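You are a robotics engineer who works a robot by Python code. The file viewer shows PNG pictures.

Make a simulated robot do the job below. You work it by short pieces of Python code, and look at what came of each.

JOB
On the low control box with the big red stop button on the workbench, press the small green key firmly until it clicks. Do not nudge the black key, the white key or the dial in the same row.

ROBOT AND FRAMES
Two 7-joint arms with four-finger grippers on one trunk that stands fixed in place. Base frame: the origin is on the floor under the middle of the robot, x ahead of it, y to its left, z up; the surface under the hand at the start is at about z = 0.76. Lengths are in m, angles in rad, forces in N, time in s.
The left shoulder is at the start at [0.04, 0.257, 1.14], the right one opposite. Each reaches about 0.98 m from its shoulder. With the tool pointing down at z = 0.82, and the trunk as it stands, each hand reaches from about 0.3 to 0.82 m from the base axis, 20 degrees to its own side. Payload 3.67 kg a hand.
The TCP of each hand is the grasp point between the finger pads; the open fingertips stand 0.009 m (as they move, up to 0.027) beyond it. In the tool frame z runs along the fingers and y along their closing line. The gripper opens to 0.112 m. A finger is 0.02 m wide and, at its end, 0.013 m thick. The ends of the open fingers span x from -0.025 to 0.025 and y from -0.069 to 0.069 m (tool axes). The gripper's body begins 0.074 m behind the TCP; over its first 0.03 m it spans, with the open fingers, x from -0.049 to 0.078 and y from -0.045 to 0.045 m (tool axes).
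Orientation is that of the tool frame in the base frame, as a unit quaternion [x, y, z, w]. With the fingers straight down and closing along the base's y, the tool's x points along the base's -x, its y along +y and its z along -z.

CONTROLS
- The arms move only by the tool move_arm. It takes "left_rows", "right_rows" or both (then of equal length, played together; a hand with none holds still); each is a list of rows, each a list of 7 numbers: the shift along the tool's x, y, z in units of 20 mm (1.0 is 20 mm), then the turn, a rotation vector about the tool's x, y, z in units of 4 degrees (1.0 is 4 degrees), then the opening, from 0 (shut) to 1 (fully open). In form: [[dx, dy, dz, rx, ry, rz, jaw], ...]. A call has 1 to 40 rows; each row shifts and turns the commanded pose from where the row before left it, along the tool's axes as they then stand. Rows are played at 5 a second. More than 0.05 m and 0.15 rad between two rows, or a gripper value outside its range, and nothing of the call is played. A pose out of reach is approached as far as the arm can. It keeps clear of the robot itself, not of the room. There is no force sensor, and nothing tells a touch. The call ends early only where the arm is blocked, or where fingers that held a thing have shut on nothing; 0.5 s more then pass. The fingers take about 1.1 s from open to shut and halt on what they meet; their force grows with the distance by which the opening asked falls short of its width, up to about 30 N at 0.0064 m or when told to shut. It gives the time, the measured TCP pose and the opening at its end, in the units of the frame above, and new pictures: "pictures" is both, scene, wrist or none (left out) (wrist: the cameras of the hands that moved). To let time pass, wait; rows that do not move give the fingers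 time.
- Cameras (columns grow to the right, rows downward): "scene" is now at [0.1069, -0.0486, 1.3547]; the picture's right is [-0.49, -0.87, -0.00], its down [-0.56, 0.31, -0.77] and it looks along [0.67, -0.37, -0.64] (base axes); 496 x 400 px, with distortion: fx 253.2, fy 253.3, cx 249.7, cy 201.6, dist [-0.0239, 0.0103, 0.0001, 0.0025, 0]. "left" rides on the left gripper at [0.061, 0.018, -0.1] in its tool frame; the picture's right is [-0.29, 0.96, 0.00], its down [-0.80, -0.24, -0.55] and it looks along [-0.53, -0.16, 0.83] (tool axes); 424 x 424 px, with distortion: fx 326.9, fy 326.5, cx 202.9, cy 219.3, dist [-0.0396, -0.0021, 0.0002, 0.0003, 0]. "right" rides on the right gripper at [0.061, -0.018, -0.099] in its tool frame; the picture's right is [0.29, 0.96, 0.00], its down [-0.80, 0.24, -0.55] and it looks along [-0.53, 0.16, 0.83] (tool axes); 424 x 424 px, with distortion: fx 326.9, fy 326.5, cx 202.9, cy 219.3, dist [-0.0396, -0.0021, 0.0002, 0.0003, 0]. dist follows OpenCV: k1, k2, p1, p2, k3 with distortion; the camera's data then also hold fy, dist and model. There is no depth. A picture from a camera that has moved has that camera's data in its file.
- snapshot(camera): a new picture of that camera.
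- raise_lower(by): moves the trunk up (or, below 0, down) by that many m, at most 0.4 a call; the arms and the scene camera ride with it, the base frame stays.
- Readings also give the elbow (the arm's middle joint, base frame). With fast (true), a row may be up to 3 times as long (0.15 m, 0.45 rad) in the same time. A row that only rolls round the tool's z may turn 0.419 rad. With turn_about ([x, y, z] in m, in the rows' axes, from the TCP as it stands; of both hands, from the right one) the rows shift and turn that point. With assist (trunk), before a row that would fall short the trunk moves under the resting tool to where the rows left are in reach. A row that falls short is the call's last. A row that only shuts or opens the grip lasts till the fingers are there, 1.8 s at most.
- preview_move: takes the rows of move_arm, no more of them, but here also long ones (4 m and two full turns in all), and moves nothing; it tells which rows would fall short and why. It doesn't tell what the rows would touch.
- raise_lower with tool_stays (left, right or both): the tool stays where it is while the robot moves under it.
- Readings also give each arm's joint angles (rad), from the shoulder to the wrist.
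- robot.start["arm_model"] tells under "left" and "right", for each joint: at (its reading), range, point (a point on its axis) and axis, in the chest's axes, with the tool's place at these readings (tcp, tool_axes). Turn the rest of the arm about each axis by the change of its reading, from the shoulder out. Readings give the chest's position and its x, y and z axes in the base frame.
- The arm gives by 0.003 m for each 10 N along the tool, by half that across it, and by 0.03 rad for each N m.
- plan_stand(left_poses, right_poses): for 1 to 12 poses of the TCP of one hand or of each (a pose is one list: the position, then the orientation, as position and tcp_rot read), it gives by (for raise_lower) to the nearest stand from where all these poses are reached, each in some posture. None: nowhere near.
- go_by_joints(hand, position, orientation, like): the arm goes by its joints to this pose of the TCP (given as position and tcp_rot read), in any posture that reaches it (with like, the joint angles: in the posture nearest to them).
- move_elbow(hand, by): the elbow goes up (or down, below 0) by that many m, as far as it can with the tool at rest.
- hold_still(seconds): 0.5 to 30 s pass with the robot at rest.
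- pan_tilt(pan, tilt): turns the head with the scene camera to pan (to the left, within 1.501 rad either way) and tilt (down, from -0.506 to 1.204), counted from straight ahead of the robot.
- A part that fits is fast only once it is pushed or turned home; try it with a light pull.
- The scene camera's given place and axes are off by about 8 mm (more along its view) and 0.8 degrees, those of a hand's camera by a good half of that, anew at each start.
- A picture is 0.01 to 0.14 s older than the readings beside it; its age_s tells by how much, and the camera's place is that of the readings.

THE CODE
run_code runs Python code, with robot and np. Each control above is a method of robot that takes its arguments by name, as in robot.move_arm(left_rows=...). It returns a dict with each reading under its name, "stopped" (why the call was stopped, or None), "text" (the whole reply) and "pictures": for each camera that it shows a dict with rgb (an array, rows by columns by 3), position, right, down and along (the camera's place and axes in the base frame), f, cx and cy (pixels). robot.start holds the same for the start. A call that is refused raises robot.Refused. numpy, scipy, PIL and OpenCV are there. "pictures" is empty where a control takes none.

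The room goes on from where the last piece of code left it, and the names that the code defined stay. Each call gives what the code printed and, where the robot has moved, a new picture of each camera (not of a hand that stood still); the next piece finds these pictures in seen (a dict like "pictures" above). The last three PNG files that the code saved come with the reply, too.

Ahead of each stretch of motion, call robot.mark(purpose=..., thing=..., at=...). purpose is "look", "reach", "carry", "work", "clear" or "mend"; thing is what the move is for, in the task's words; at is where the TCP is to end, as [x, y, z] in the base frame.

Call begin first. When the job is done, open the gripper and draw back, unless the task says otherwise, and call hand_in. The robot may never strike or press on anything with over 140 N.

Request:
begin()

```text
The code runs in /workdir/runs/start0.
clock: 0.0
left_position: [0.4235, -0.0789, 1.0933]
left_tcp_rot: [-0.001, 1.0, 0.0, 0.0]
left_gripper_width: 0.1122
left_joint angles: [1.866, 0.258, -1.431, 1.744, -1.251, 1.724, -1.611]
left_elbow: [0.3689, 0.3137, 1.2456]
right_position: [0.4227, -0.537, 1.1469]
right_tcp_rot: [0.0, 1.0, 0.001, -0.001]
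right_gripper_width: 0.112
right_joint angles: [0.295, 1.852, 0.072, 1.785, 1.927, -1.862, 0.236]
right_elbow: [0.0385, -0.5948, 1.2439]
trunk travel left (down, up): [-0.26, 0.253]
chest position: [0.0025, -0.0027, 1.1393]
chest axes: [[1.0, 0.0, -0.0037], [0.0, 1.0, 0.0023], [0.0037, -0.0023, 1.0]]
head pan, tilt: [-0.508, 0.688]
at 0 s; pictures: scene, right, left
```

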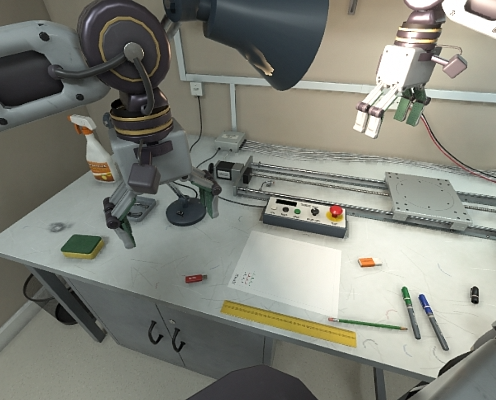

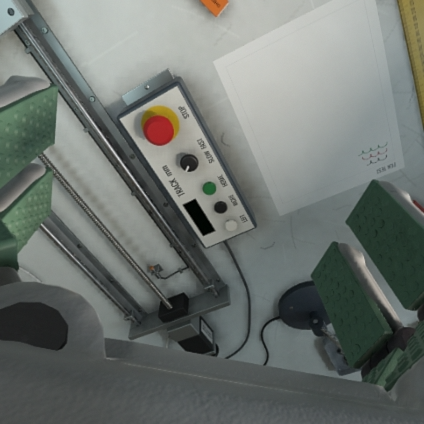

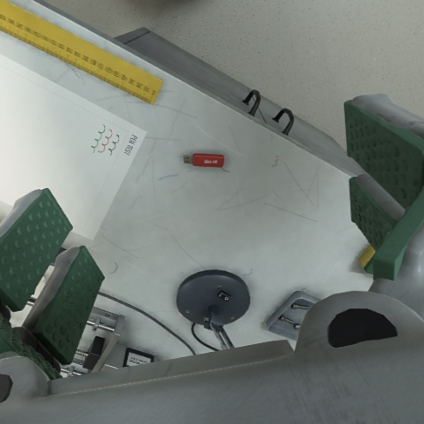

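```python
from PIL import Image
import cv2
S=robot.start
print(S.keys())
for k,p in S['pictures'].items():
    print(k,{a:(b if a!='rgb' else b.shape) for a,b in p.items()})
print(S['arm_model'])
def crop(p,x0,y0,x1,y1,s,name):
    im=Image.fromarray(p['rgb'] if isinstance(p,dict) else p).crop((x0,y0,x1,y1)).resize(((x1-x0)*s,(y1-y0)*s),Image.BICUBIC); im.save(name)
crop(S['pictures']['scene'],250,180,370,260,8,'a.png')
crop(S['pictures']['right'],110,70,270,260,5,'b.png')
crop(S['pictures']['scene'],0,0,496,400,2,'c.png')
```

```text
dict_keys(['stopped', 'text', 'clock', 'left_position', 'left_tcp_rot', 'left_gripper_width', 'left_joint angles', 'left_elbow', 'right_position', 'right_tcp_rot', 'right_gripper_width', 'right_joint angles', 'right_elbow', 'trunk travel left (down, up)', 'chest position', 'chest axes', 'head pan, tilt', 'pictures', 'arm_model'])
scene {'position': array([ 0.1069, -0.0486,  1.3547]), 'right': array([-4.857e-01, -8.742e-01, -2.000e-04]), 'down': array([-0.5577,  0.31  , -0.77  ]), 'along': array([ 0.6732, -0.3738, -0.6381]), 'f': 253.2, 'cx': 249.7, 'cy': 201.6, 'fy': 253.3, 'dist': array([-0.0239,  0.0103,  0.0001,  0.0025,  0.    ]), 'model': 'radial', 'age_s': 0.03, 'rgb': (400, 496, 3)}
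right {'position': array([ 0.3608, -0.5555,  1.2472]), 'right': array([-2.905e-01,  9.568e-01,  3.000e-04]), 'down': array([0.7976, 0.2419, 0.5527]), 'along': array([ 0.5287,  0.1609, -0.8334]), 'f': 326.9, 'cx': 202.9, 'cy': 219.3, 'fy': 326.5, 'dist': array([-0.0396, -0.0021,  0.0002,  0.0003,  0.    ]), 'model': 'radial', 'age_s': 0.042, 'rgb': (424, 424, 3)}
left {'position': array([ 0.3625, -0.0604,  1.1931]), 'right': array([ 2.865e-01,  9.581e-01, -5.000e-04]), 'down': array([ 0.7975, -0.2381,  0.5543]), 'along': array([ 0.531 , -0.1592, -0.8323]), 'f': 326.9, 'cx': 202.9, 'cy': 219.3, 'fy': 326.5, 'dist': array([-0.0396, -0.0021,  0.0002,  0.0003,  0.    ]), 'model': 'radial', 'age_s': 0.029, 'rgb': (424, 424, 3)}
{'left': {'at': [1.86611, 0.25831, -1.43187, 1.74341, -1.25175, 1.72404, -1.61007], 'range': [[-1.15192, 2.96706], [-0.40143, 2.56563], [-2.56563, 2.56563], [0.03491, 2.51327], [-2.86234, 2.86234], [-2.00713, 2.00713], [-3.00197, 3.00197]], 'point': [[0.0358, 0.1837, 0.0006], [0.0358, 0.2592, 0.0005], [0.1332, 0.2862, 0.0304], [0.367, 0.3182, 0.1071], [0.4026, 0.1949, 0.1374], [0.4132, -0.0732, 0.1801], [0.4136, -0.0734, 0.1251]], 'axis': [[0.0, -1.0, 0.0023], [-0.2946, 0.0022, 0.9556], [-0.9239, -0.2561, -0.2843], [0.3256, -0.136, -0.9357], [-0.0393, 0.9868, -0.1571], [0.9991, 0.0408, 0.0066], [-0.0067, 0.0042, 1.0]], 'slides': [False, False, False, False, False, False, False], 'tcp': [0.4147, -0.0741, -0.0414], 'tool_axes': [[-1.0, -0.0015, -0.0067], [-0.0015, 1.0, -0.0042], [0.0067, -0.0042, -1.0]]}, 'right': {'at': [0.29444, 1.85214, 0.07156, 1.786, 1.92719, -1.86314, 0.23544], 'range': [[-1.15192, 2.96706], [-0.40143, 2.56563], [-2.56563, 2.56563], [0.03491, 2.51327], [-2.86234, 2.86234], [-2.00713, 2.00713], [-3.00197, 3.00197]], 'point': [[0.0358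, -0.1784, 0.0015], [0.0358, -0.2539, 0.0016], [0.0272, -0.3551, 0.0299], [0.0373, -0.5906, 0.1073], [0.1599, -0.592, 0.1558], [0.4123, -0.5309, 0.2354], [0.4127, -0.531, 0.1804]], 'axis': [[0.0, -1.0, 0.0023], [-0.9559, -0.0007, -0.2938], [-0.0816, -0.96, 0.2677], [-0.3499, 0.2791, 0.8942], [0.9291, 0.2252, 0.2933], [0.2341, -0.9722, 0.0049], [0.0064, -0.0035, -1.0]], 'slides': [False, False, False, False, False, False, False], 'tcp': [0.4137, -0.5316, 0.0139], 'tool_axes': [[-1.0, -0.0009, -0.0064], [-0.0009, 1.0, -0.0035], [0.0064, -0.0035, -1.0]]}}
at 0 s; pictures: a.png, b.png, c.png
```

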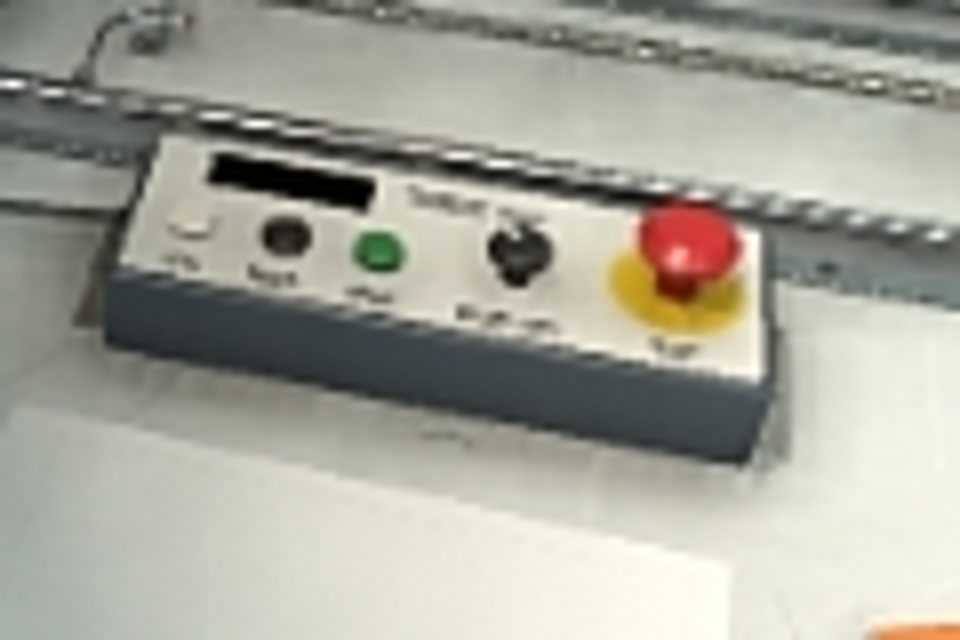

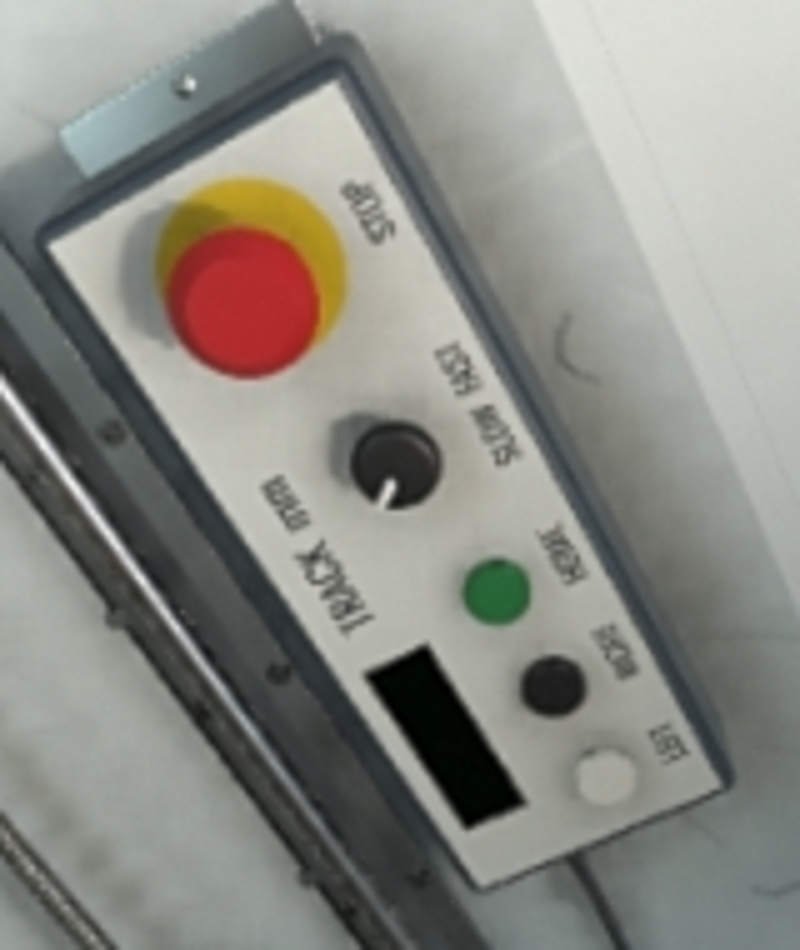

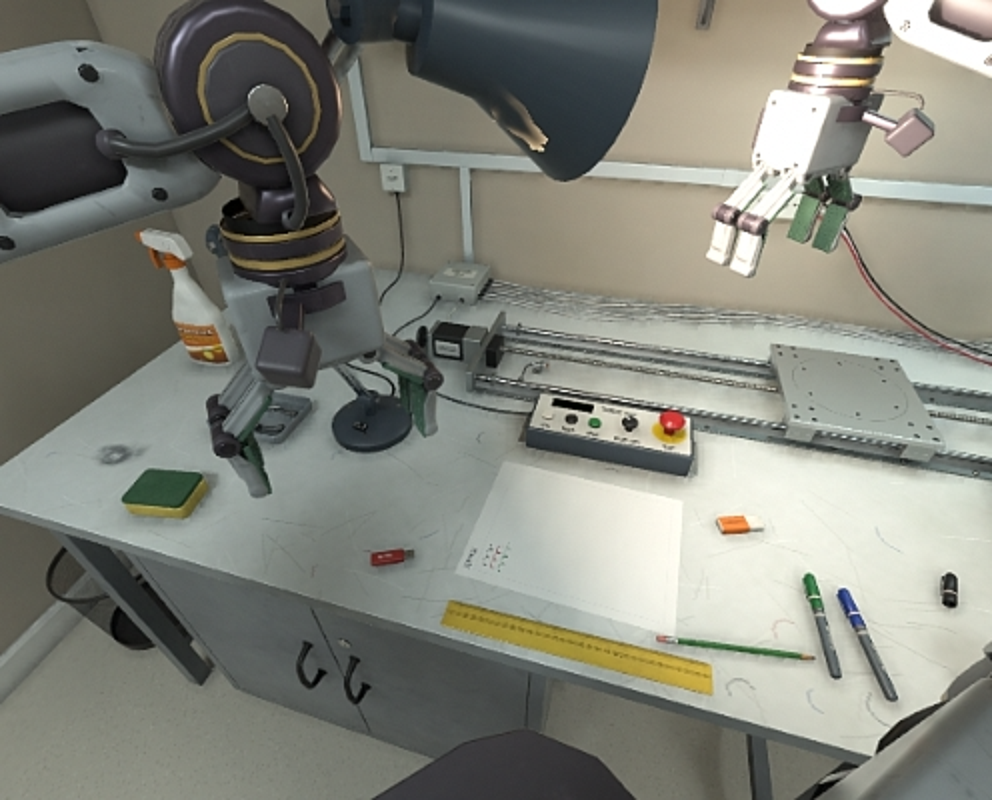

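```python
from scipy.spatial.transform import Rotation as R
np.set_printoptions(precision=4,suppress=True)
def Km(p): return np.array([[p['f'],0,p['cx']],[0,p.get('fy',p['f']),p['cy']],[0,0,1.]])
def ray(p,u,v):
    x,y=cv2.undistortPoints(np.array([[[u,v]]],float),Km(p),np.array(p['dist'],float))[0,0]
    d=x*np.array(p['right'])+y*np.array(p['down'])+np.array(p['along']); return np.array(p['position']),d/np.linalg.norm(d)
def proj(p,X):
    X=np.atleast_2d(X)-p['position']; c=np.c_[X@p['right'],X@p['down'],X@p['along']]
    return cv2.projectPoints(c,np.zeros(3),np.zeros(3),Km(p),np.array(p['dist'],float))[0][:,0]
def tri(rs):
    A=np.zeros((3,3));b=np.zeros(3)
    for o,d in rs:
        M=np.eye(3)-np.outer(d,d);A+=M;b+=M@o
    X=np.linalg.solve(A,b); return X,[np.linalg.norm(np.cross(X-o,d)) for o,d in rs]
def onz(p,u,v,z):
    o,d=ray(p,u,v); return o+d*(z-o[2])/d[2]
sc=S['pictures']['scene'];rp=S['pictures']['right'];lp=S['pictures']['left']
a=lambda x,y:(250+x/8-.5,180+y/8-.5); b=lambda x,y:(110+x/5-.5,70+y/5-.5)
pts={'green':(a(379,247),b(497,593)),'black':(a(287,233),b(553,688)),'white':(a(192,219),b(606,778)),'dial':(a(520,246),b(394,467)),'red':(a(689,235),b(242,308)),
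'c_near_l':(a(117,263),b(723,786)),'c_far_l':(a(165,134),b(480,888)),'c_near_r':(a(757,380),b(337,78)),'c_far_r':(a(760,230),b(48,246))}
P={}
for k,(s,r) in pts.items():
    P[k],e=tri([ray(sc,*s),ray(rp,*r)]);print(k,P[k],np.round(e,4))
print('usb',tri([ray(sc,195,278),ray(lp,206,160)]))
print('paper',tri([ray(sc,252,231),ray(rp,279,215)]),tri([ray(sc,341,250),ray(rp,213,61)]))
crop(rp,0,0,424,424,2,'a.png');crop(lp,0,0,424,424,2,'b.png');crop(sc,330,20,490,160,6,'c.png')
```

```text
green [ 0.5761 -0.4807  0.8089] [0.0054 0.0054]
black [ 0.6028 -0.4539  0.8082] [0.0059 0.0059]
white [ 0.6311 -0.4261  0.8065] [0.0061 0.0061]
dial [ 0.5412 -0.5223  0.8185] [0.0057 0.0057]
red [ 0.5042 -0.5732  0.8308] [0.006 0.006]
c_near_l [ 0.6259 -0.3868  0.8028] [0.0056 0.0056]
c_far_l [ 0.6896 -0.4507  0.802 ] [0.0063 0.0063]
c_near_r [ 0.4489 -0.5642  0.8019] [0.0051 0.0051]
c_far_r [ 0.5125 -0.6286  0.8031] [0.0058 0.0058]
usb (array([ 0.5718, -0.1175,  0.6906]), [np.float64(0.0003694911634442198), np.float64(0.0003694911634442253)])
paper (array([ 0.6174, -0.3351,  0.7519]), [np.float64(0.008009542869995197), np.float64(0.008009542869995378)]) (array([ 0.4117, -0.5263,  0.7564]), [np.float64(0.007041496636143727), np.float64(0.007041496636143852)])
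at 0 s; pictures: a.png, b.png, c.png
```

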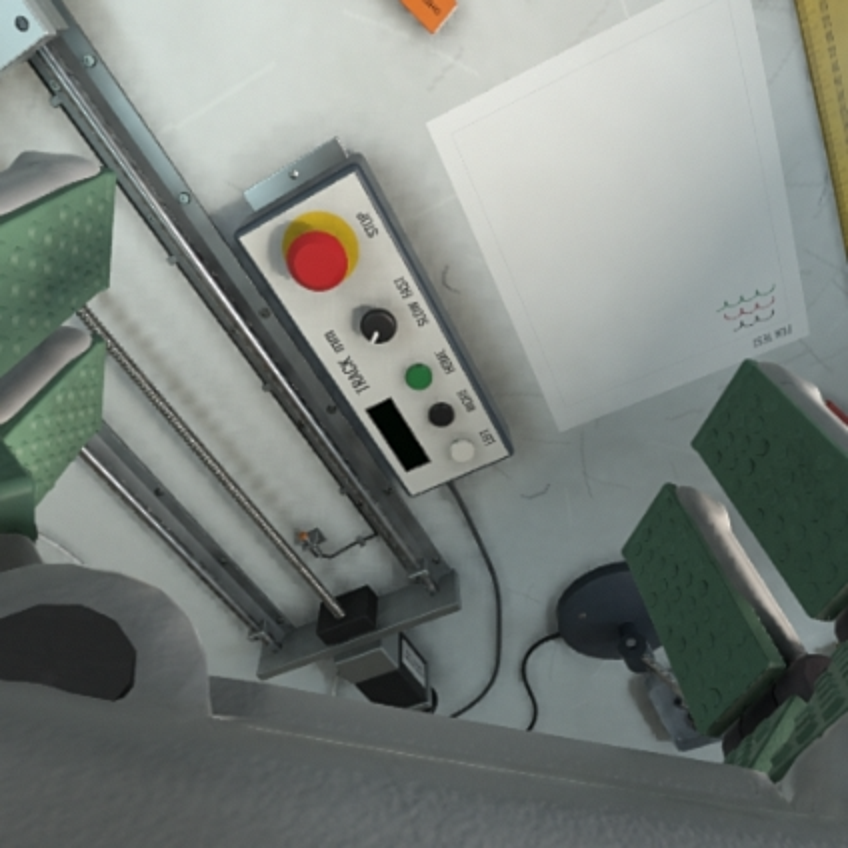

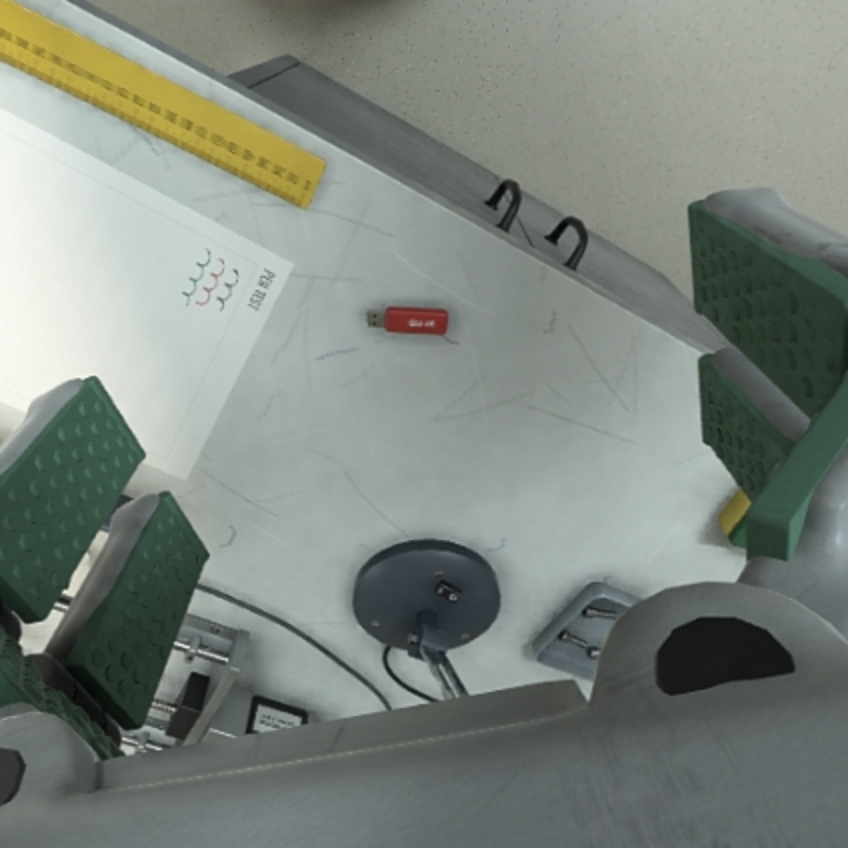

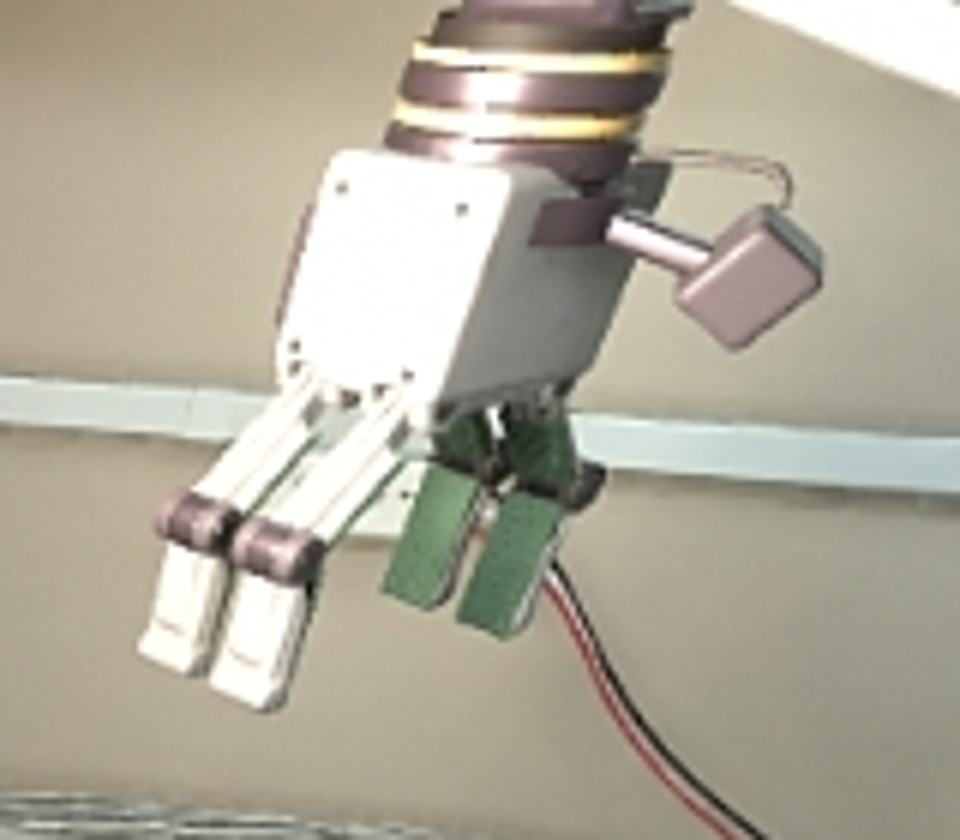

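```python
u=P['white']-P['green'];u[2]=0;u/=np.linalg.norm(u); n=np.array([u[1],-u[0],0]); Z=np.array([0,0,1.])
t=np.radians(16)
tx=-n*np.cos(t)-Z*np.sin(t); tz=-Z*np.cos(t)+n*np.sin(t); ty=np.cross(tz,tx)
Rg=R.from_matrix(np.c_[tx,ty,tz]); print(u,n,ty,Rg.as_quat())
tip=np.array([0.023,0,0.027])
def rows_from(p0,R0,poses):
    out=[]
    for p,Rr,j in poses:
        out.append(list(R0.inv().apply(p-p0)/0.02)+list(np.degrees((R0.inv()*Rr).as_rotvec())/4)+[j]); p0,R0=p,Rr
    return [[float(x) for x in r] for r in out]
def line(p0,R0,p1,R1,N,j0,j1):
    rv=(R0.inv()*R1).as_rotvec();o=[]
    for i in range(1,N+1):
        s=i/N; s=s*s*(3-2*s)
        o.append((p0+(p1-p0)*s,R0*R.from_rotvec(rv*s),float(np.clip(j0+(j1-j0)*min(1,i/(0.7*N)),0,1))))
    return o
G0=onz(rp,*b(497,593),0.809);print(G0)
p0=np.array(S['right_position']);R0=R.from_quat(S['right_tcp_rot'])
ph=G0+Z*0.055-Rg.apply(tip);print(ph)
rows=rows_from(p0,R0,line(p0,R0,ph,Rg,14,1,0))
print(np.array(rows))
print(robot.preview_move(right_rows=rows+rows_from(ph,Rg,[(ph-Z*0.07,Rg,0)]))['text'])
# lamp rim
for uv in [(328,0),(322,45),(283,90),(205,35)]:
    o,d=ray(sc,*uv);print(uv,[o+d*s for s in (0.35,0.42,0.5)])
```

```text
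[0.7094 0.7048 0.    ] [ 0.7048 -0.7094  0.    ] [0.7094 0.7048 0.    ] [ 0.3804  0.9143 -0.0535  0.1285]
[ 0.5819 -0.4787  0.809 ]
[ 0.5922 -0.4891  0.8963]
[[-0.1239  0.0346  0.1825  0.0232 -0.0558  0.1635  0.898 ]
 [-0.3438  0.1015  0.5121  0.065  -0.1563  0.4579  0.7959]
 [-0.5141  0.1761  0.7914  0.0998 -0.24    0.7033  0.6939]
 [-0.6286  0.264   1.0213  0.1277 -0.3069  0.8995  0.5918]
 [-0.6848  0.3623  1.2007  0.1486 -0.3572  1.0467  0.4898]
 [-0.6847  0.4624  1.3267  0.1625 -0.3907  1.1448  0.3878]
 [-0.6347  0.5519  1.396   0.1695 -0.4074  1.1939  0.2857]
 [-0.5461  0.6177  1.4059  0.1695 -0.4074  1.1939  0.1837]
 [-0.4335  0.6483  1.3544  0.1625 -0.3907  1.1448  0.0816]
 [-0.3134  0.6351  1.241   0.1486 -0.3572  1.0467  0.    ]
 [-0.2018  0.5741  1.0666  0.1277 -0.3069  0.8995  0.    ]
 [-0.1112  0.4647  0.8327  0.0998 -0.24    0.7033  0.    ]
 [-0.0483  0.3094  0.5411  0.065  -0.1563  0.4579  0.    ]
 [-0.0116  0.1118  0.1929  0.0232 -0.0558  0.1635  0.    ]]
every row is in reach
(328, 0) [array([ 0.3643, -0.2858,  1.3498]), array([ 0.4157, -0.3332,  1.3488]), array([ 0.4745, -0.3874,  1.3476])]
(322, 45) [array([ 0.3613, -0.2846,  1.309 ]), array([ 0.4122, -0.3317,  1.2998]), array([ 0.4704, -0.3857,  1.2894])]
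(283, 90) [array([ 0.3789, -0.2475,  1.2602]), array([ 0.4333, -0.2873,  1.2413]), array([ 0.4955, -0.3327,  1.2197])]
(205, 35) [array([ 0.433 , -0.1705,  1.3182]), array([ 0.4982, -0.1949,  1.311 ]), array([ 0.5727, -0.2227,  1.3026])]
at 0 s; pictures: scene
```

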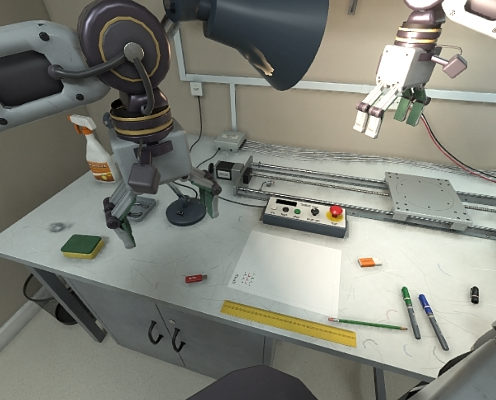

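```python
robot.mark(purpose="reach",thing="small green key",at=[float(x) for x in ph])
r1=robot.move_arm(right_rows=rows,pictures="both")
print(r1['text'])
crop(r1['pictures']['right'],0,0,424,424,2,'a.png');crop(r1['pictures']['scene'],240,130,370,250,8,'b.png')
```

```text
clock: 3.9
left_position: [0.4234, -0.0788, 1.0931]
left_tcp_rot: [-0.001, 1.0, 0.0, -0.001]
left_gripper_width: 0.1122
left_joint angles: [1.868, 0.257, -1.431, 1.744, -1.25, 1.726, -1.607]
left_elbow: [0.3693, 0.3159, 1.2424]
right_position: [0.5912, -0.4879, 0.8976]
right_tcp_rot: [0.379, 0.915, -0.053, 0.129]
right_gripper_width: 0.0001
right_joint angles: [-0.654, 2.194, 0.29, 1.733, 1.724, -0.981, 1.288]
right_elbow: [0.1934, -0.5355, 1.2906]
right joints allow a turn about the tool's z of: [1.745, -4.189]
trunk travel left (down, up): [-0.26, 0.253]
chest position: [0.0042, -0.0021, 1.1388]
chest axes: [[1.0, 0.0, -0.0044], [0.0, 1.0, 0.002], [0.0044, -0.002, 1.0]]
head pan, tilt: [-0.508, 0.688]
at 4 s; pictures: scene, right, a.png, b.png
```

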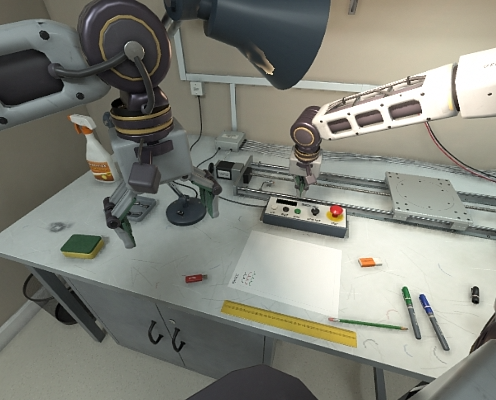

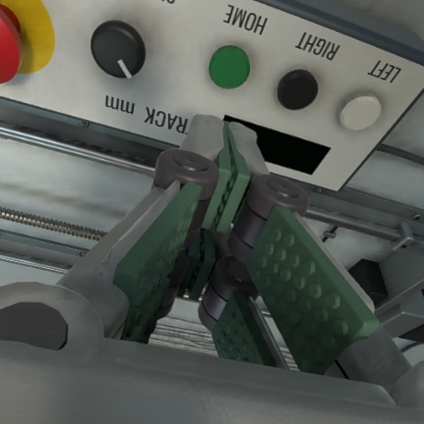

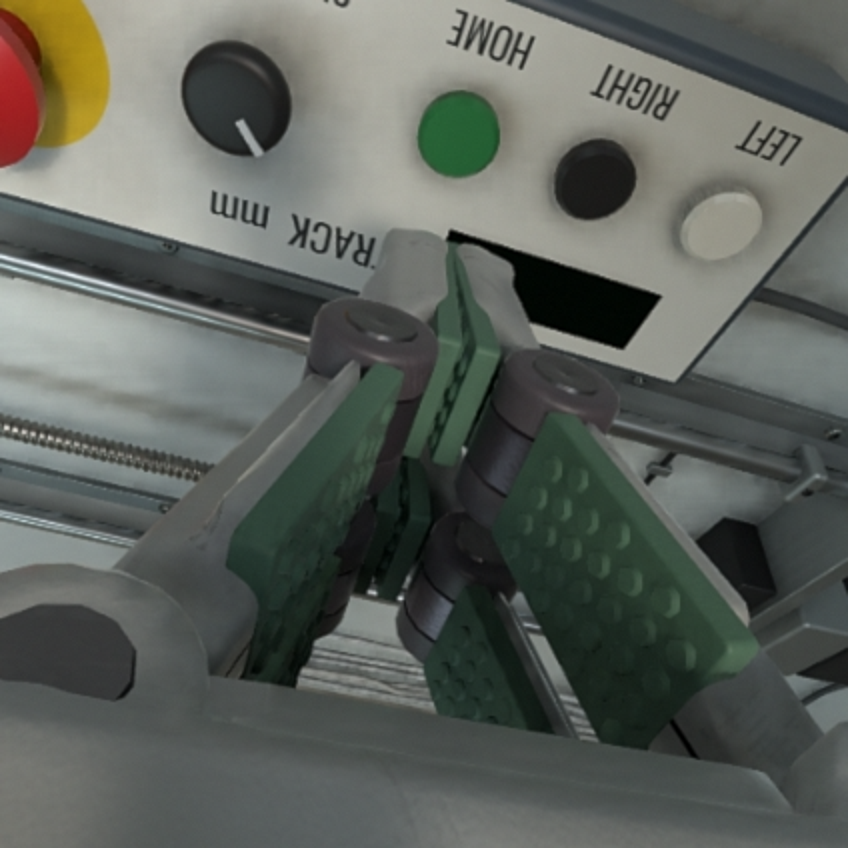

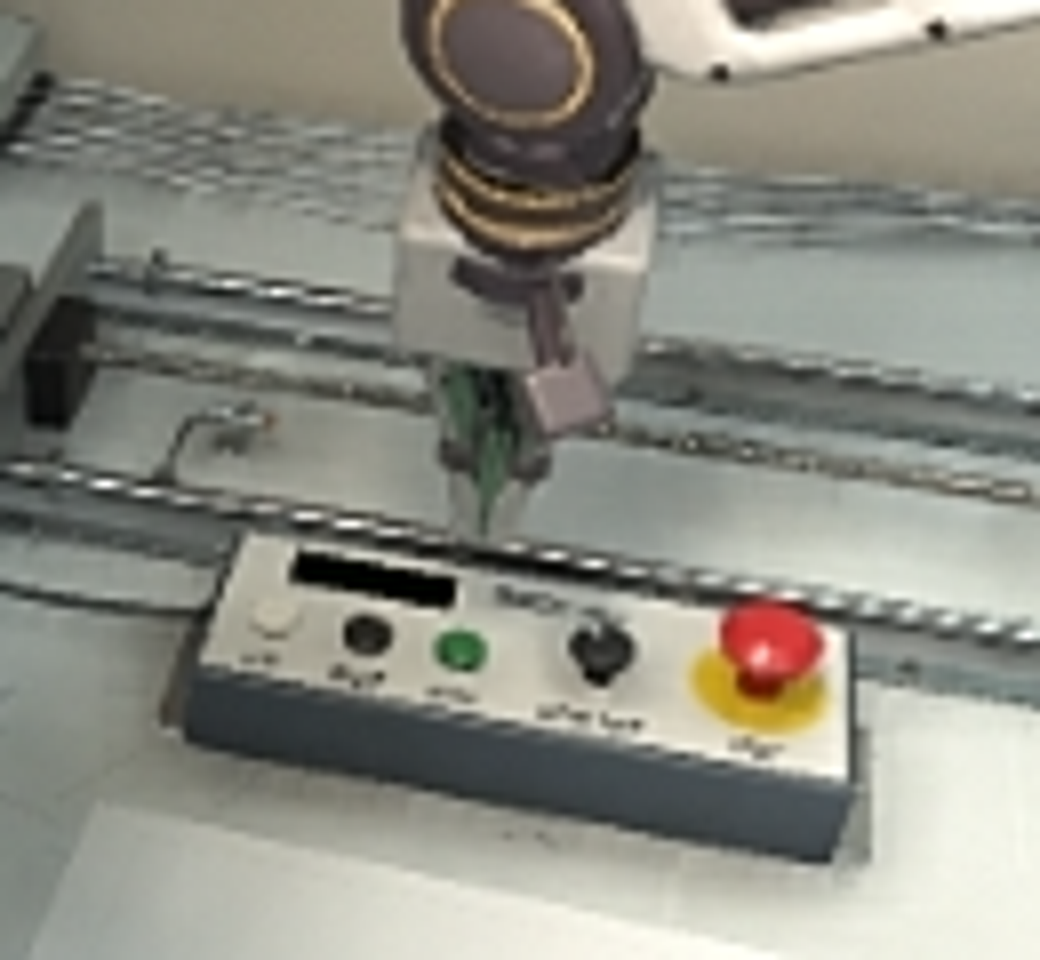

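```python
rp1=r1['pictures']['right'];sc1=r1['pictures']['scene']
p1=np.array(r1['right_position']);R1=R.from_quat(r1['right_tcp_rot'])
print(r1['right_tcp_rot'],{k:v for k,v in rp1.items() if k!='rgb'})
c=lambda x,y:(x/2-.5,y/2-.5)
for k,uv in {'green':c(459,135),'black':c(596,183),'white':c(722,225),'dial':c(236,104),'c_far_l':c(674,380)}.items():
    print(k,tri([ray(rp,*pts[k][1]),ray(rp1,*uv)]))
o,d=ray(rp1,*c(452,243));o=R1.inv().apply(o-p1);d=R1.inv().apply(d)
print(o,[o+d*(z-o[2])/d[2] for z in (0.015,0.02,0.027)])
for X in [(0.025,0.056,0.009),(0.005,0.056,0.009),(-0.005,0.056,0.009),(-0.025,0.056,0.009),(0.025,-0.056,0.009),(0.005,-0.056,0.009),(-0.005,-0.056,0.009),(-0.025,-0.056,0.009)]:
    print(X,proj(rp,p0+R0.apply(X))*2+1)
crop(rp1,170,30,350,200,6,'a.png');crop(rp,170,160,260,255,10,'b.png');crop(sc1,280,180,325,220,20,'c.png')
```

```text
[0.379, 0.915, -0.053, 0.129] {'position': array([ 0.5165, -0.4411,  0.9771]), 'right': array([ 0.4829,  0.872 , -0.0809]), 'down': array([ 0.6034, -0.2643,  0.7524]), 'along': array([ 0.6346, -0.4121, -0.6538]), 'f': 326.9, 'cx': 202.9, 'cy': 219.3, 'fy': 326.5, 'dist': array([-0.0396, -0.0021,  0.0002,  0.0003,  0.    ]), 'model': 'radial', 'age_s': 0.035}
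green (array([ 0.5828, -0.478 ,  0.8058]), [np.float64(0.0005948245797442473), np.float64(0.0005948245797440749)])
black (array([ 0.612 , -0.4504,  0.8034]), [np.float64(7.714149813254045e-05), np.float64(7.714149813268625e-05)])
white (array([ 0.6413, -0.422 ,  0.8013]), [np.float64(8.298352541782294e-05), np.float64(8.298352541770547e-05)])
dial (array([ 0.5469, -0.5201,  0.8177]), [np.float64(0.0005616724981377298), np.float64(0.0005616724981378422)])
c_far_l (array([ 0.699 , -0.4479,  0.7997]), [np.float64(2.77108074379895e-05), np.float64(2.7710807438083118e-05)])
[ 0.0606 -0.0197 -0.1001] [array([ 0.0296, -0.0023,  0.015 ]), array([ 0.0282, -0.0016,  0.02  ]), array([ 0.0263, -0.0005,  0.027 ])]
(0.025, 0.056, 0.009) [[726.9332 371.6449]]
(0.005, 0.056, 0.009) [[674.0698 454.505 ]]
(-0.005, 0.056, 0.009) [[650.4112 491.3266]]
(-0.025, 0.056, 0.009) [[607.856  557.1699]]
(0.025, -0.056, 0.009) [[119.7451 192.9612]]
(0.005, -0.056, 0.009) [[112.4981 304.1093]]
(-0.005, -0.056, 0.009) [[109.5737 352.6936]]
(-0.025, -0.056, 0.009) [[104.7695 438.2982]]
at 4 s; pictures: a.png, b.png, c.png
```

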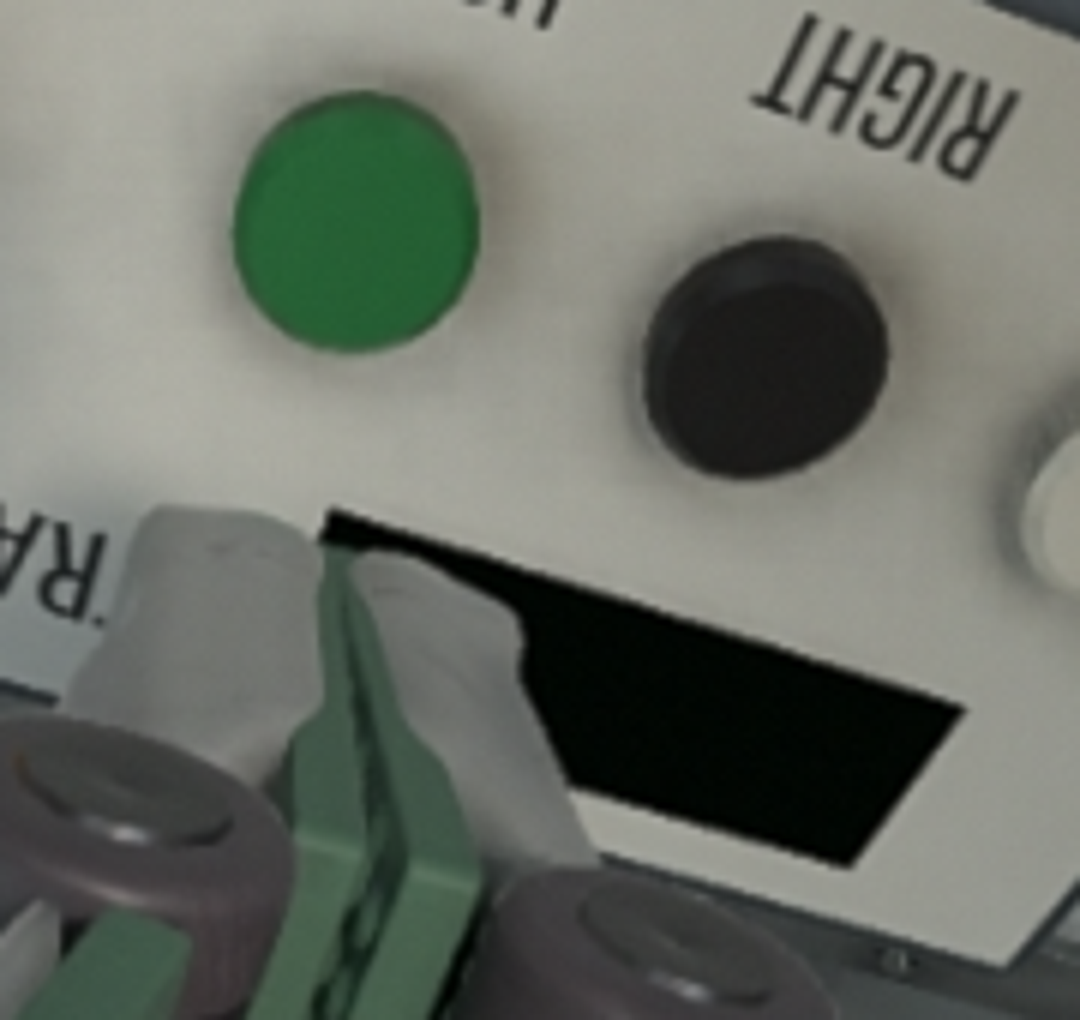

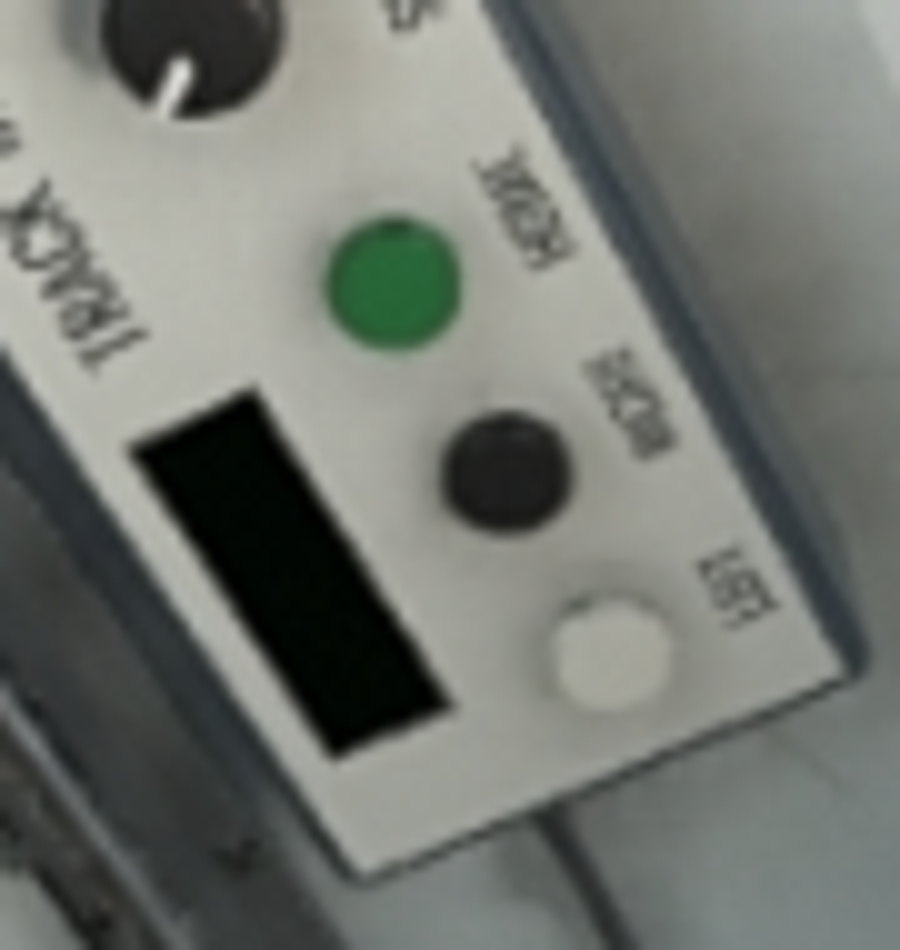

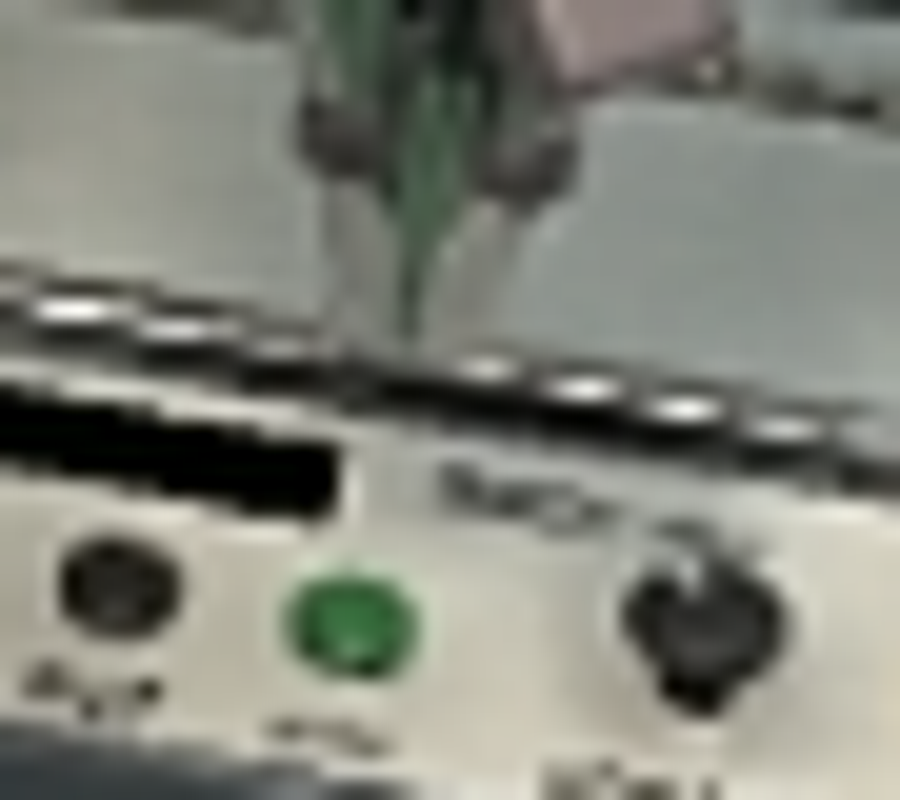

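```python
from scipy.optimize import least_squares
e6=lambda x,y:(170+x/6-.5,30+y/6-.5); e10=lambda x,y:(170+x/10-.5,160+y/10-.5); s20=lambda x,y:(280+x/20-.5,180+y/20-.5); s8=lambda x,y:(240+x/8-.5,130+y/8-.5)
views={'r0':(rp,'h'),'r1':(rp1,'h'),'s0':(sc,'s'),'s1':(sc1,'s')}
obs=[('green','r0',e10(394,286)),('green','r1',e6(355,229)),('green','s0',a(379,247)),('green','s1',s20(351,619)),
('black','r0',e10(507,476)),('black','r1',e6(769,372)),('black','s1',s20(119,580)),
('white','r0',e10(612,657)),('white','r1',c(722,226)),
('d1','r0',e10(254,386)),('d1','r1',e6(331,508)),('d1','s1',s20(333,522)),
('d2','r0',e10(455,708)),('d2','r1',e6(967,709)),('d2','s1',s8(289,583)),
('d3','r0',e10(333,762)),('d3','r1',e6(852,869)),('d3','s1',s8(298,549)),
('cfl','r0',e10(366,880)),('cfl','r1',e6(1005,966)),('cfl','s0',pts['c_far_l'][0]),
('cnl','r0',e10(845,672)),('cnl','s0',pts['c_near_l'][0]),
('cnr','r0',pts['c_near_r'][1]),('cnr','s0',pts['c_near_r'][0]),
('cfr','r0',pts['c_far_r'][1]),('cfr','s0',pts['c_far_r'][0]),
('ptr','r0',e10(184,62)),('ptr','r1',c(240,121))]
names=sorted({o[0] for o in obs})
def adj(p,e):
    M=np.c_[p['right'],p['down'],p['along']];M2=M@R.from_rotvec(e[3:]).as_matrix()
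    q=dict(p);q.update(position=p['position']+M@e[:3],right=M2[:,0],down=M2[:,1],along=M2[:,2]);return q
fo=[((1,1,1),(750,360)),((1,0,1),(692,443)),((-1,0,1),(670,485)),((-1,1,1),(622,552)),((1,1,-1),(115,172)),((1,0,-1),(110,280)),((-1,0,-1),(106,337)),((-1,1,-1),(103,425))]
def res(x):
    eh,es,g=x[:6],x[6:12],x[12:17];X=dict(zip(names,x[17:].reshape(-1,3)))
    V={k:adj(p,eh if w=='h' else es) for k,(p,w) in views.items()}
    r=[eh[:3]/.003,eh[3:]/.006,es[:3]/.007,es[3:]/.011,(g-[.025,.005,.056,.009,.026])/[.001,.001,.002,.001,.002]]
    for k,v,uv in obs: r.append((proj(V[v],X[k])[0]-uv)/(0.7 if v!='r0' else 0.5))
    for (sx,outer,sy),uv in fo: r.append((proj(V['r0'],p0+R0.apply([sx*(g[0] if outer else g[1]),sy*g[2],g[3]]))[0]-c(*uv))/2)
    T=p1+R1.apply([g[0],0,g[4]])
    r.append((proj(V['r1'],T)[0]-e6(338,546))/1.5); r.append((proj(V['s1'],T)[0]-s20(408,350))/np.array([.6,1.2]))
    zs=np.array([X[k][2] for k in ('d1','d2','d3','cfl','cnl','cnr','cfr')]);r.append((zs-zs.mean())/.0007)
    zs=np.array([X[k][2] for k in ('green','black','white')]);r.append((zs-zs.mean())/.001)
    return np.concatenate(r)
x0=np.r_[np.zeros(12),.025,.005,.056,.009,.026,np.concatenate([tri([ray(views[v][0],*uv) for k2,v,uv in obs if k2==k])[0] for k in names])]
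sol=least_squares(res,x0,x_scale=0.003);x=sol.x
print(sol.cost,len(sol.fun),x[:6],x[6:12],x[12:17])
X=dict(zip(names,x[17:].reshape(-1,3)));sd=np.sqrt(np.diag(np.linalg.inv(sol.jac.T@sol.jac)))
for i,k in enumerate(names):print(k,X[k],sd[17+3*i:20+3*i])
T=p1+R1.apply([x[12],0,x[16]]);D=X['green']-T;print('tip',T,D@u,D@n,D[2])
```

```text
11.664250329211587 105 [-0.0012  0.0026  0.002   0.0034 -0.0009 -0.    ] [-0.0041 -0.0025  0.0028  0.0083 -0.0052  0.003 ] [0.0248 0.0054 0.0575 0.0092 0.0252]
black [ 0.6112 -0.4527  0.8086] [0.0017 0.0009 0.0029]
cfl [ 0.6969 -0.45    0.8046] [0.0022 0.0011 0.0025]
cfr [ 0.5196 -0.6275  0.8046] [0.0014 0.0014 0.0026]
cnl [ 0.6328 -0.3865  0.8045] [0.0019 0.0014 0.0026]
cnr [ 0.4553 -0.5632  0.8046] [0.0012 0.0012 0.0026]
d1 [ 0.6086 -0.495   0.8047] [0.0014 0.0011 0.0025]
d2 [ 0.6584 -0.4457  0.8045] [0.0019 0.001  0.0025]
d3 [ 0.6749 -0.4622  0.8046] [0.002  0.0011 0.0025]
green [ 0.5833 -0.48    0.8089] [0.0014 0.001  0.0028]
ptr [ 0.5506 -0.5212  0.8238] [0.001 0.001 0.002]
white [ 0.6383 -0.4254  0.8086] [0.0021 0.001  0.003 ]
tip [ 0.5793 -0.476   0.8666] -2.7351010126247954e-05 0.005711602185326376 -0.057716486407432877
at 4 s; pictures: none, as the robot has not moved
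```

```python
pp=ph+n*0.003-Z*(0.0577+0.006)
robot.mark(purpose="work",thing="small green key",at=[float(v) for v in pp])
dz=np.array([3,10,20,31,41,48,53,56.5,59,61,62.6,63.7])/1000
poses=[(ph+n*0.003*min(1,d/0.045)-Z*d,Rg,0) for d in dz]
r2=robot.move_arm(right_rows=rows_from(ph,Rg,poses),pictures="both")
print(r2['text']);print(pp,np.array(r2['right_position'])-pp)
crop(r2['pictures']['right'],100,20,400,260,4,'a.png');crop(r2['pictures']['scene'],240,150,370,250,8,'b.png')
```

```text
clock: 6.5
left_position: [0.4229, -0.0789, 1.0931]
left_tcp_rot: [-0.001, 1.0, 0.0, -0.001]
left_gripper_width: 0.1122
left_joint angles: [1.866, 0.257, -1.433, 1.744, -1.253, 1.724, -1.609]
left_elbow: [0.3739, 0.3151, 1.244]
right_position: [0.593, -0.4917, 0.8402]
right_tcp_rot: [0.379, 0.915, -0.054, 0.127]
right_gripper_width: 0.0001
right_joint angles: [-0.798, 2.227, 0.295, 1.691, 1.691, -0.867, 1.325]
right_elbow: [0.2197, -0.5322, 1.2765]
right joints allow a turn about the tool's z of: [1.745, -4.189]
trunk travel left (down, up): [-0.26, 0.253]
chest position: [0.0048, -0.0017, 1.1394]
chest axes: [[1.0, -0.0002, -0.0033], [0.0002, 1.0, 0.0014], [0.0033, -0.0014, 1.0]]
head pan, tilt: [-0.508, 0.688]
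[ 0.5943 -0.4912  0.8326] [-0.0013 -0.0005  0.0076]
at 7 s; pictures: scene, right, a.png, b.png
```

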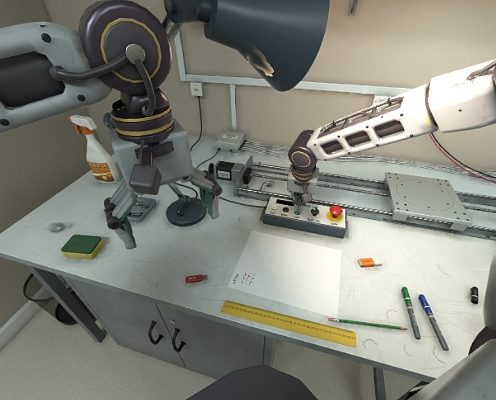

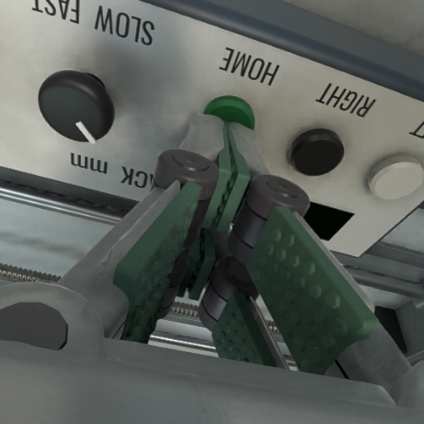

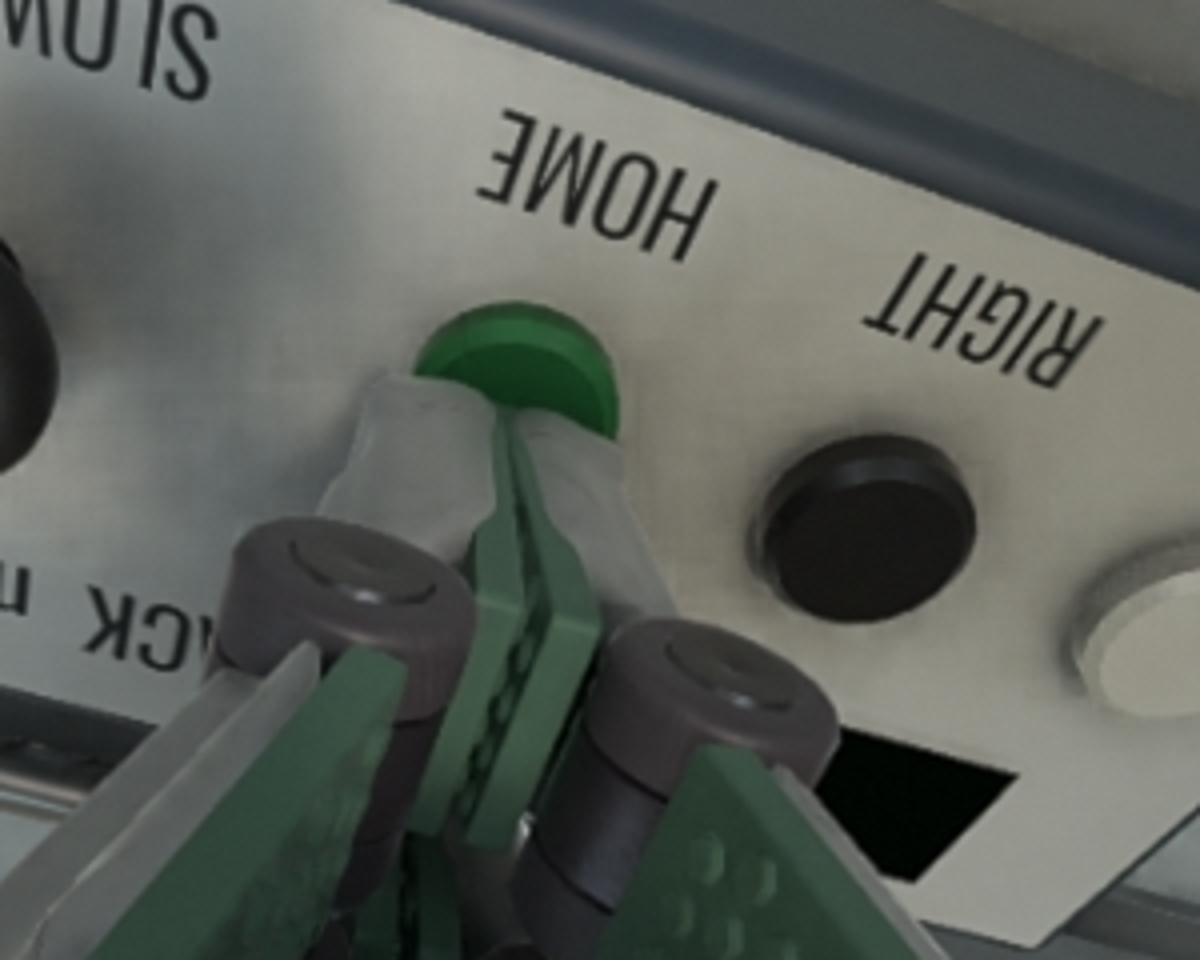

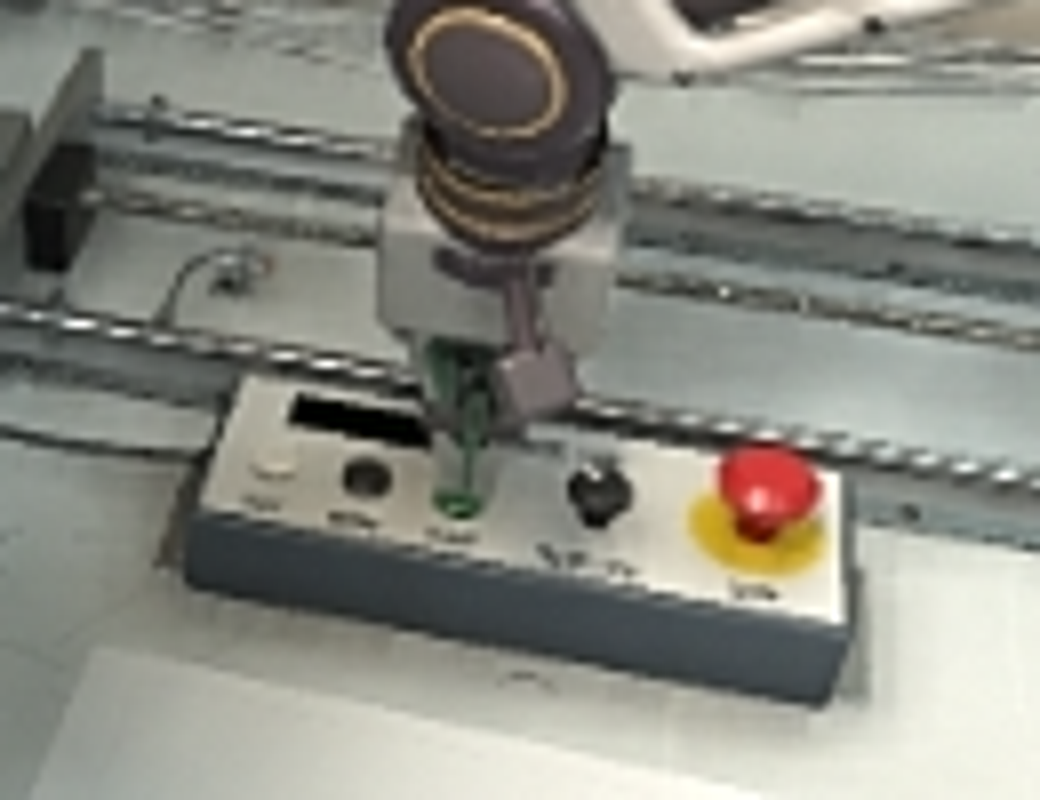

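```python
s=robot.snapshot(camera="right");print(s['text'])
rp2=s['pictures']['right'];print(rp2['position'],r2['pictures']['right']['position'])
s=robot.snapshot(camera="scene");sc2=s['pictures']['scene']
crop(rp2,185,80,365,190,7,'a.png')
A=Image.fromarray(sc1['rgb']).crop((240,150,496,260)).resize((1024,440),Image.BICUBIC);B=Image.fromarray(sc2['rgb']).crop((240,150,496,260)).resize((1024,440),Image.BICUBIC)
Image.fromarray(np.vstack([A,B])).save('b.png')
V2=adj(rp2,x[:6]);V1=adj(rp1,x[:6])
f4=lambda x,y:(100+x/4-.5,20+y/4-.5)
for k,uv in {'d2':f4(1020,774),'d3':f4(913,884),'cfl':f4(1032,947),'black':f4(868,545)}.items(): print(k,proj(V2,X[k])[0],uv,tri([ray(V2,*uv)]+[ray(adj(views[v][0],x[:6]),*w) for k2,v,w in obs if k2==k and v[0]=='r']))
im=np.array(Image.fromarray(rp2['rgb']).crop((185,80,365,190)).resize((1260,770),Image.BICUBIC))
th=np.linspace(0,2*np.pi,40)
for k in('green','black'):
  for z,col in((X['d1'][2],(255,255,0)),(X[k][2],(255,0,0))):
    for q in proj(V2,np.c_[X[k][0]+.0103*np.cos(th),X[k][1]+.0103*np.sin(th),th*0+z]):
        cv2.circle(im,(int((q[0]+.5-185)*7),int((q[1]+.5-80)*7)),2,col,-1)
Image.fromarray(im).save('c.png')
```

```text
taken
[ 0.5188 -0.4429  0.9205] [ 0.5188 -0.4429  0.9205]
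d2 [352.1535 211.4352] (354.5, 213.0) (array([ 0.6575, -0.4456,  0.806 ]), [np.float64(0.0008411524515250444), np.float64(0.000668933894736827), np.float64(0.0002063400930358677)])
d3 [326.8366 238.0373] (327.75, 240.5) (array([ 0.673 , -0.4621,  0.8072]), [np.float64(0.0005581783825151384), np.float64(0.0004724504411204428), np.float64(0.00031895294725673443)])
cfl [356.8585 254.4238] (357.5, 256.25) (array([ 0.6948, -0.45  ,  0.8071]), [np.float64(0.00017399804025416987), np.float64(0.00022354588307521177), np.float64(0.0003817982327440254)])
black [314.8684 152.2597] (316.5, 155.75) (array([ 0.6101, -0.4528,  0.8111]), [np.float64(0.0009345487906936049), np.float64(0.000940897251754726), np.float64(0.0002473600410603436)])
at 7 s; pictures: a.png, b.png, c.png
```

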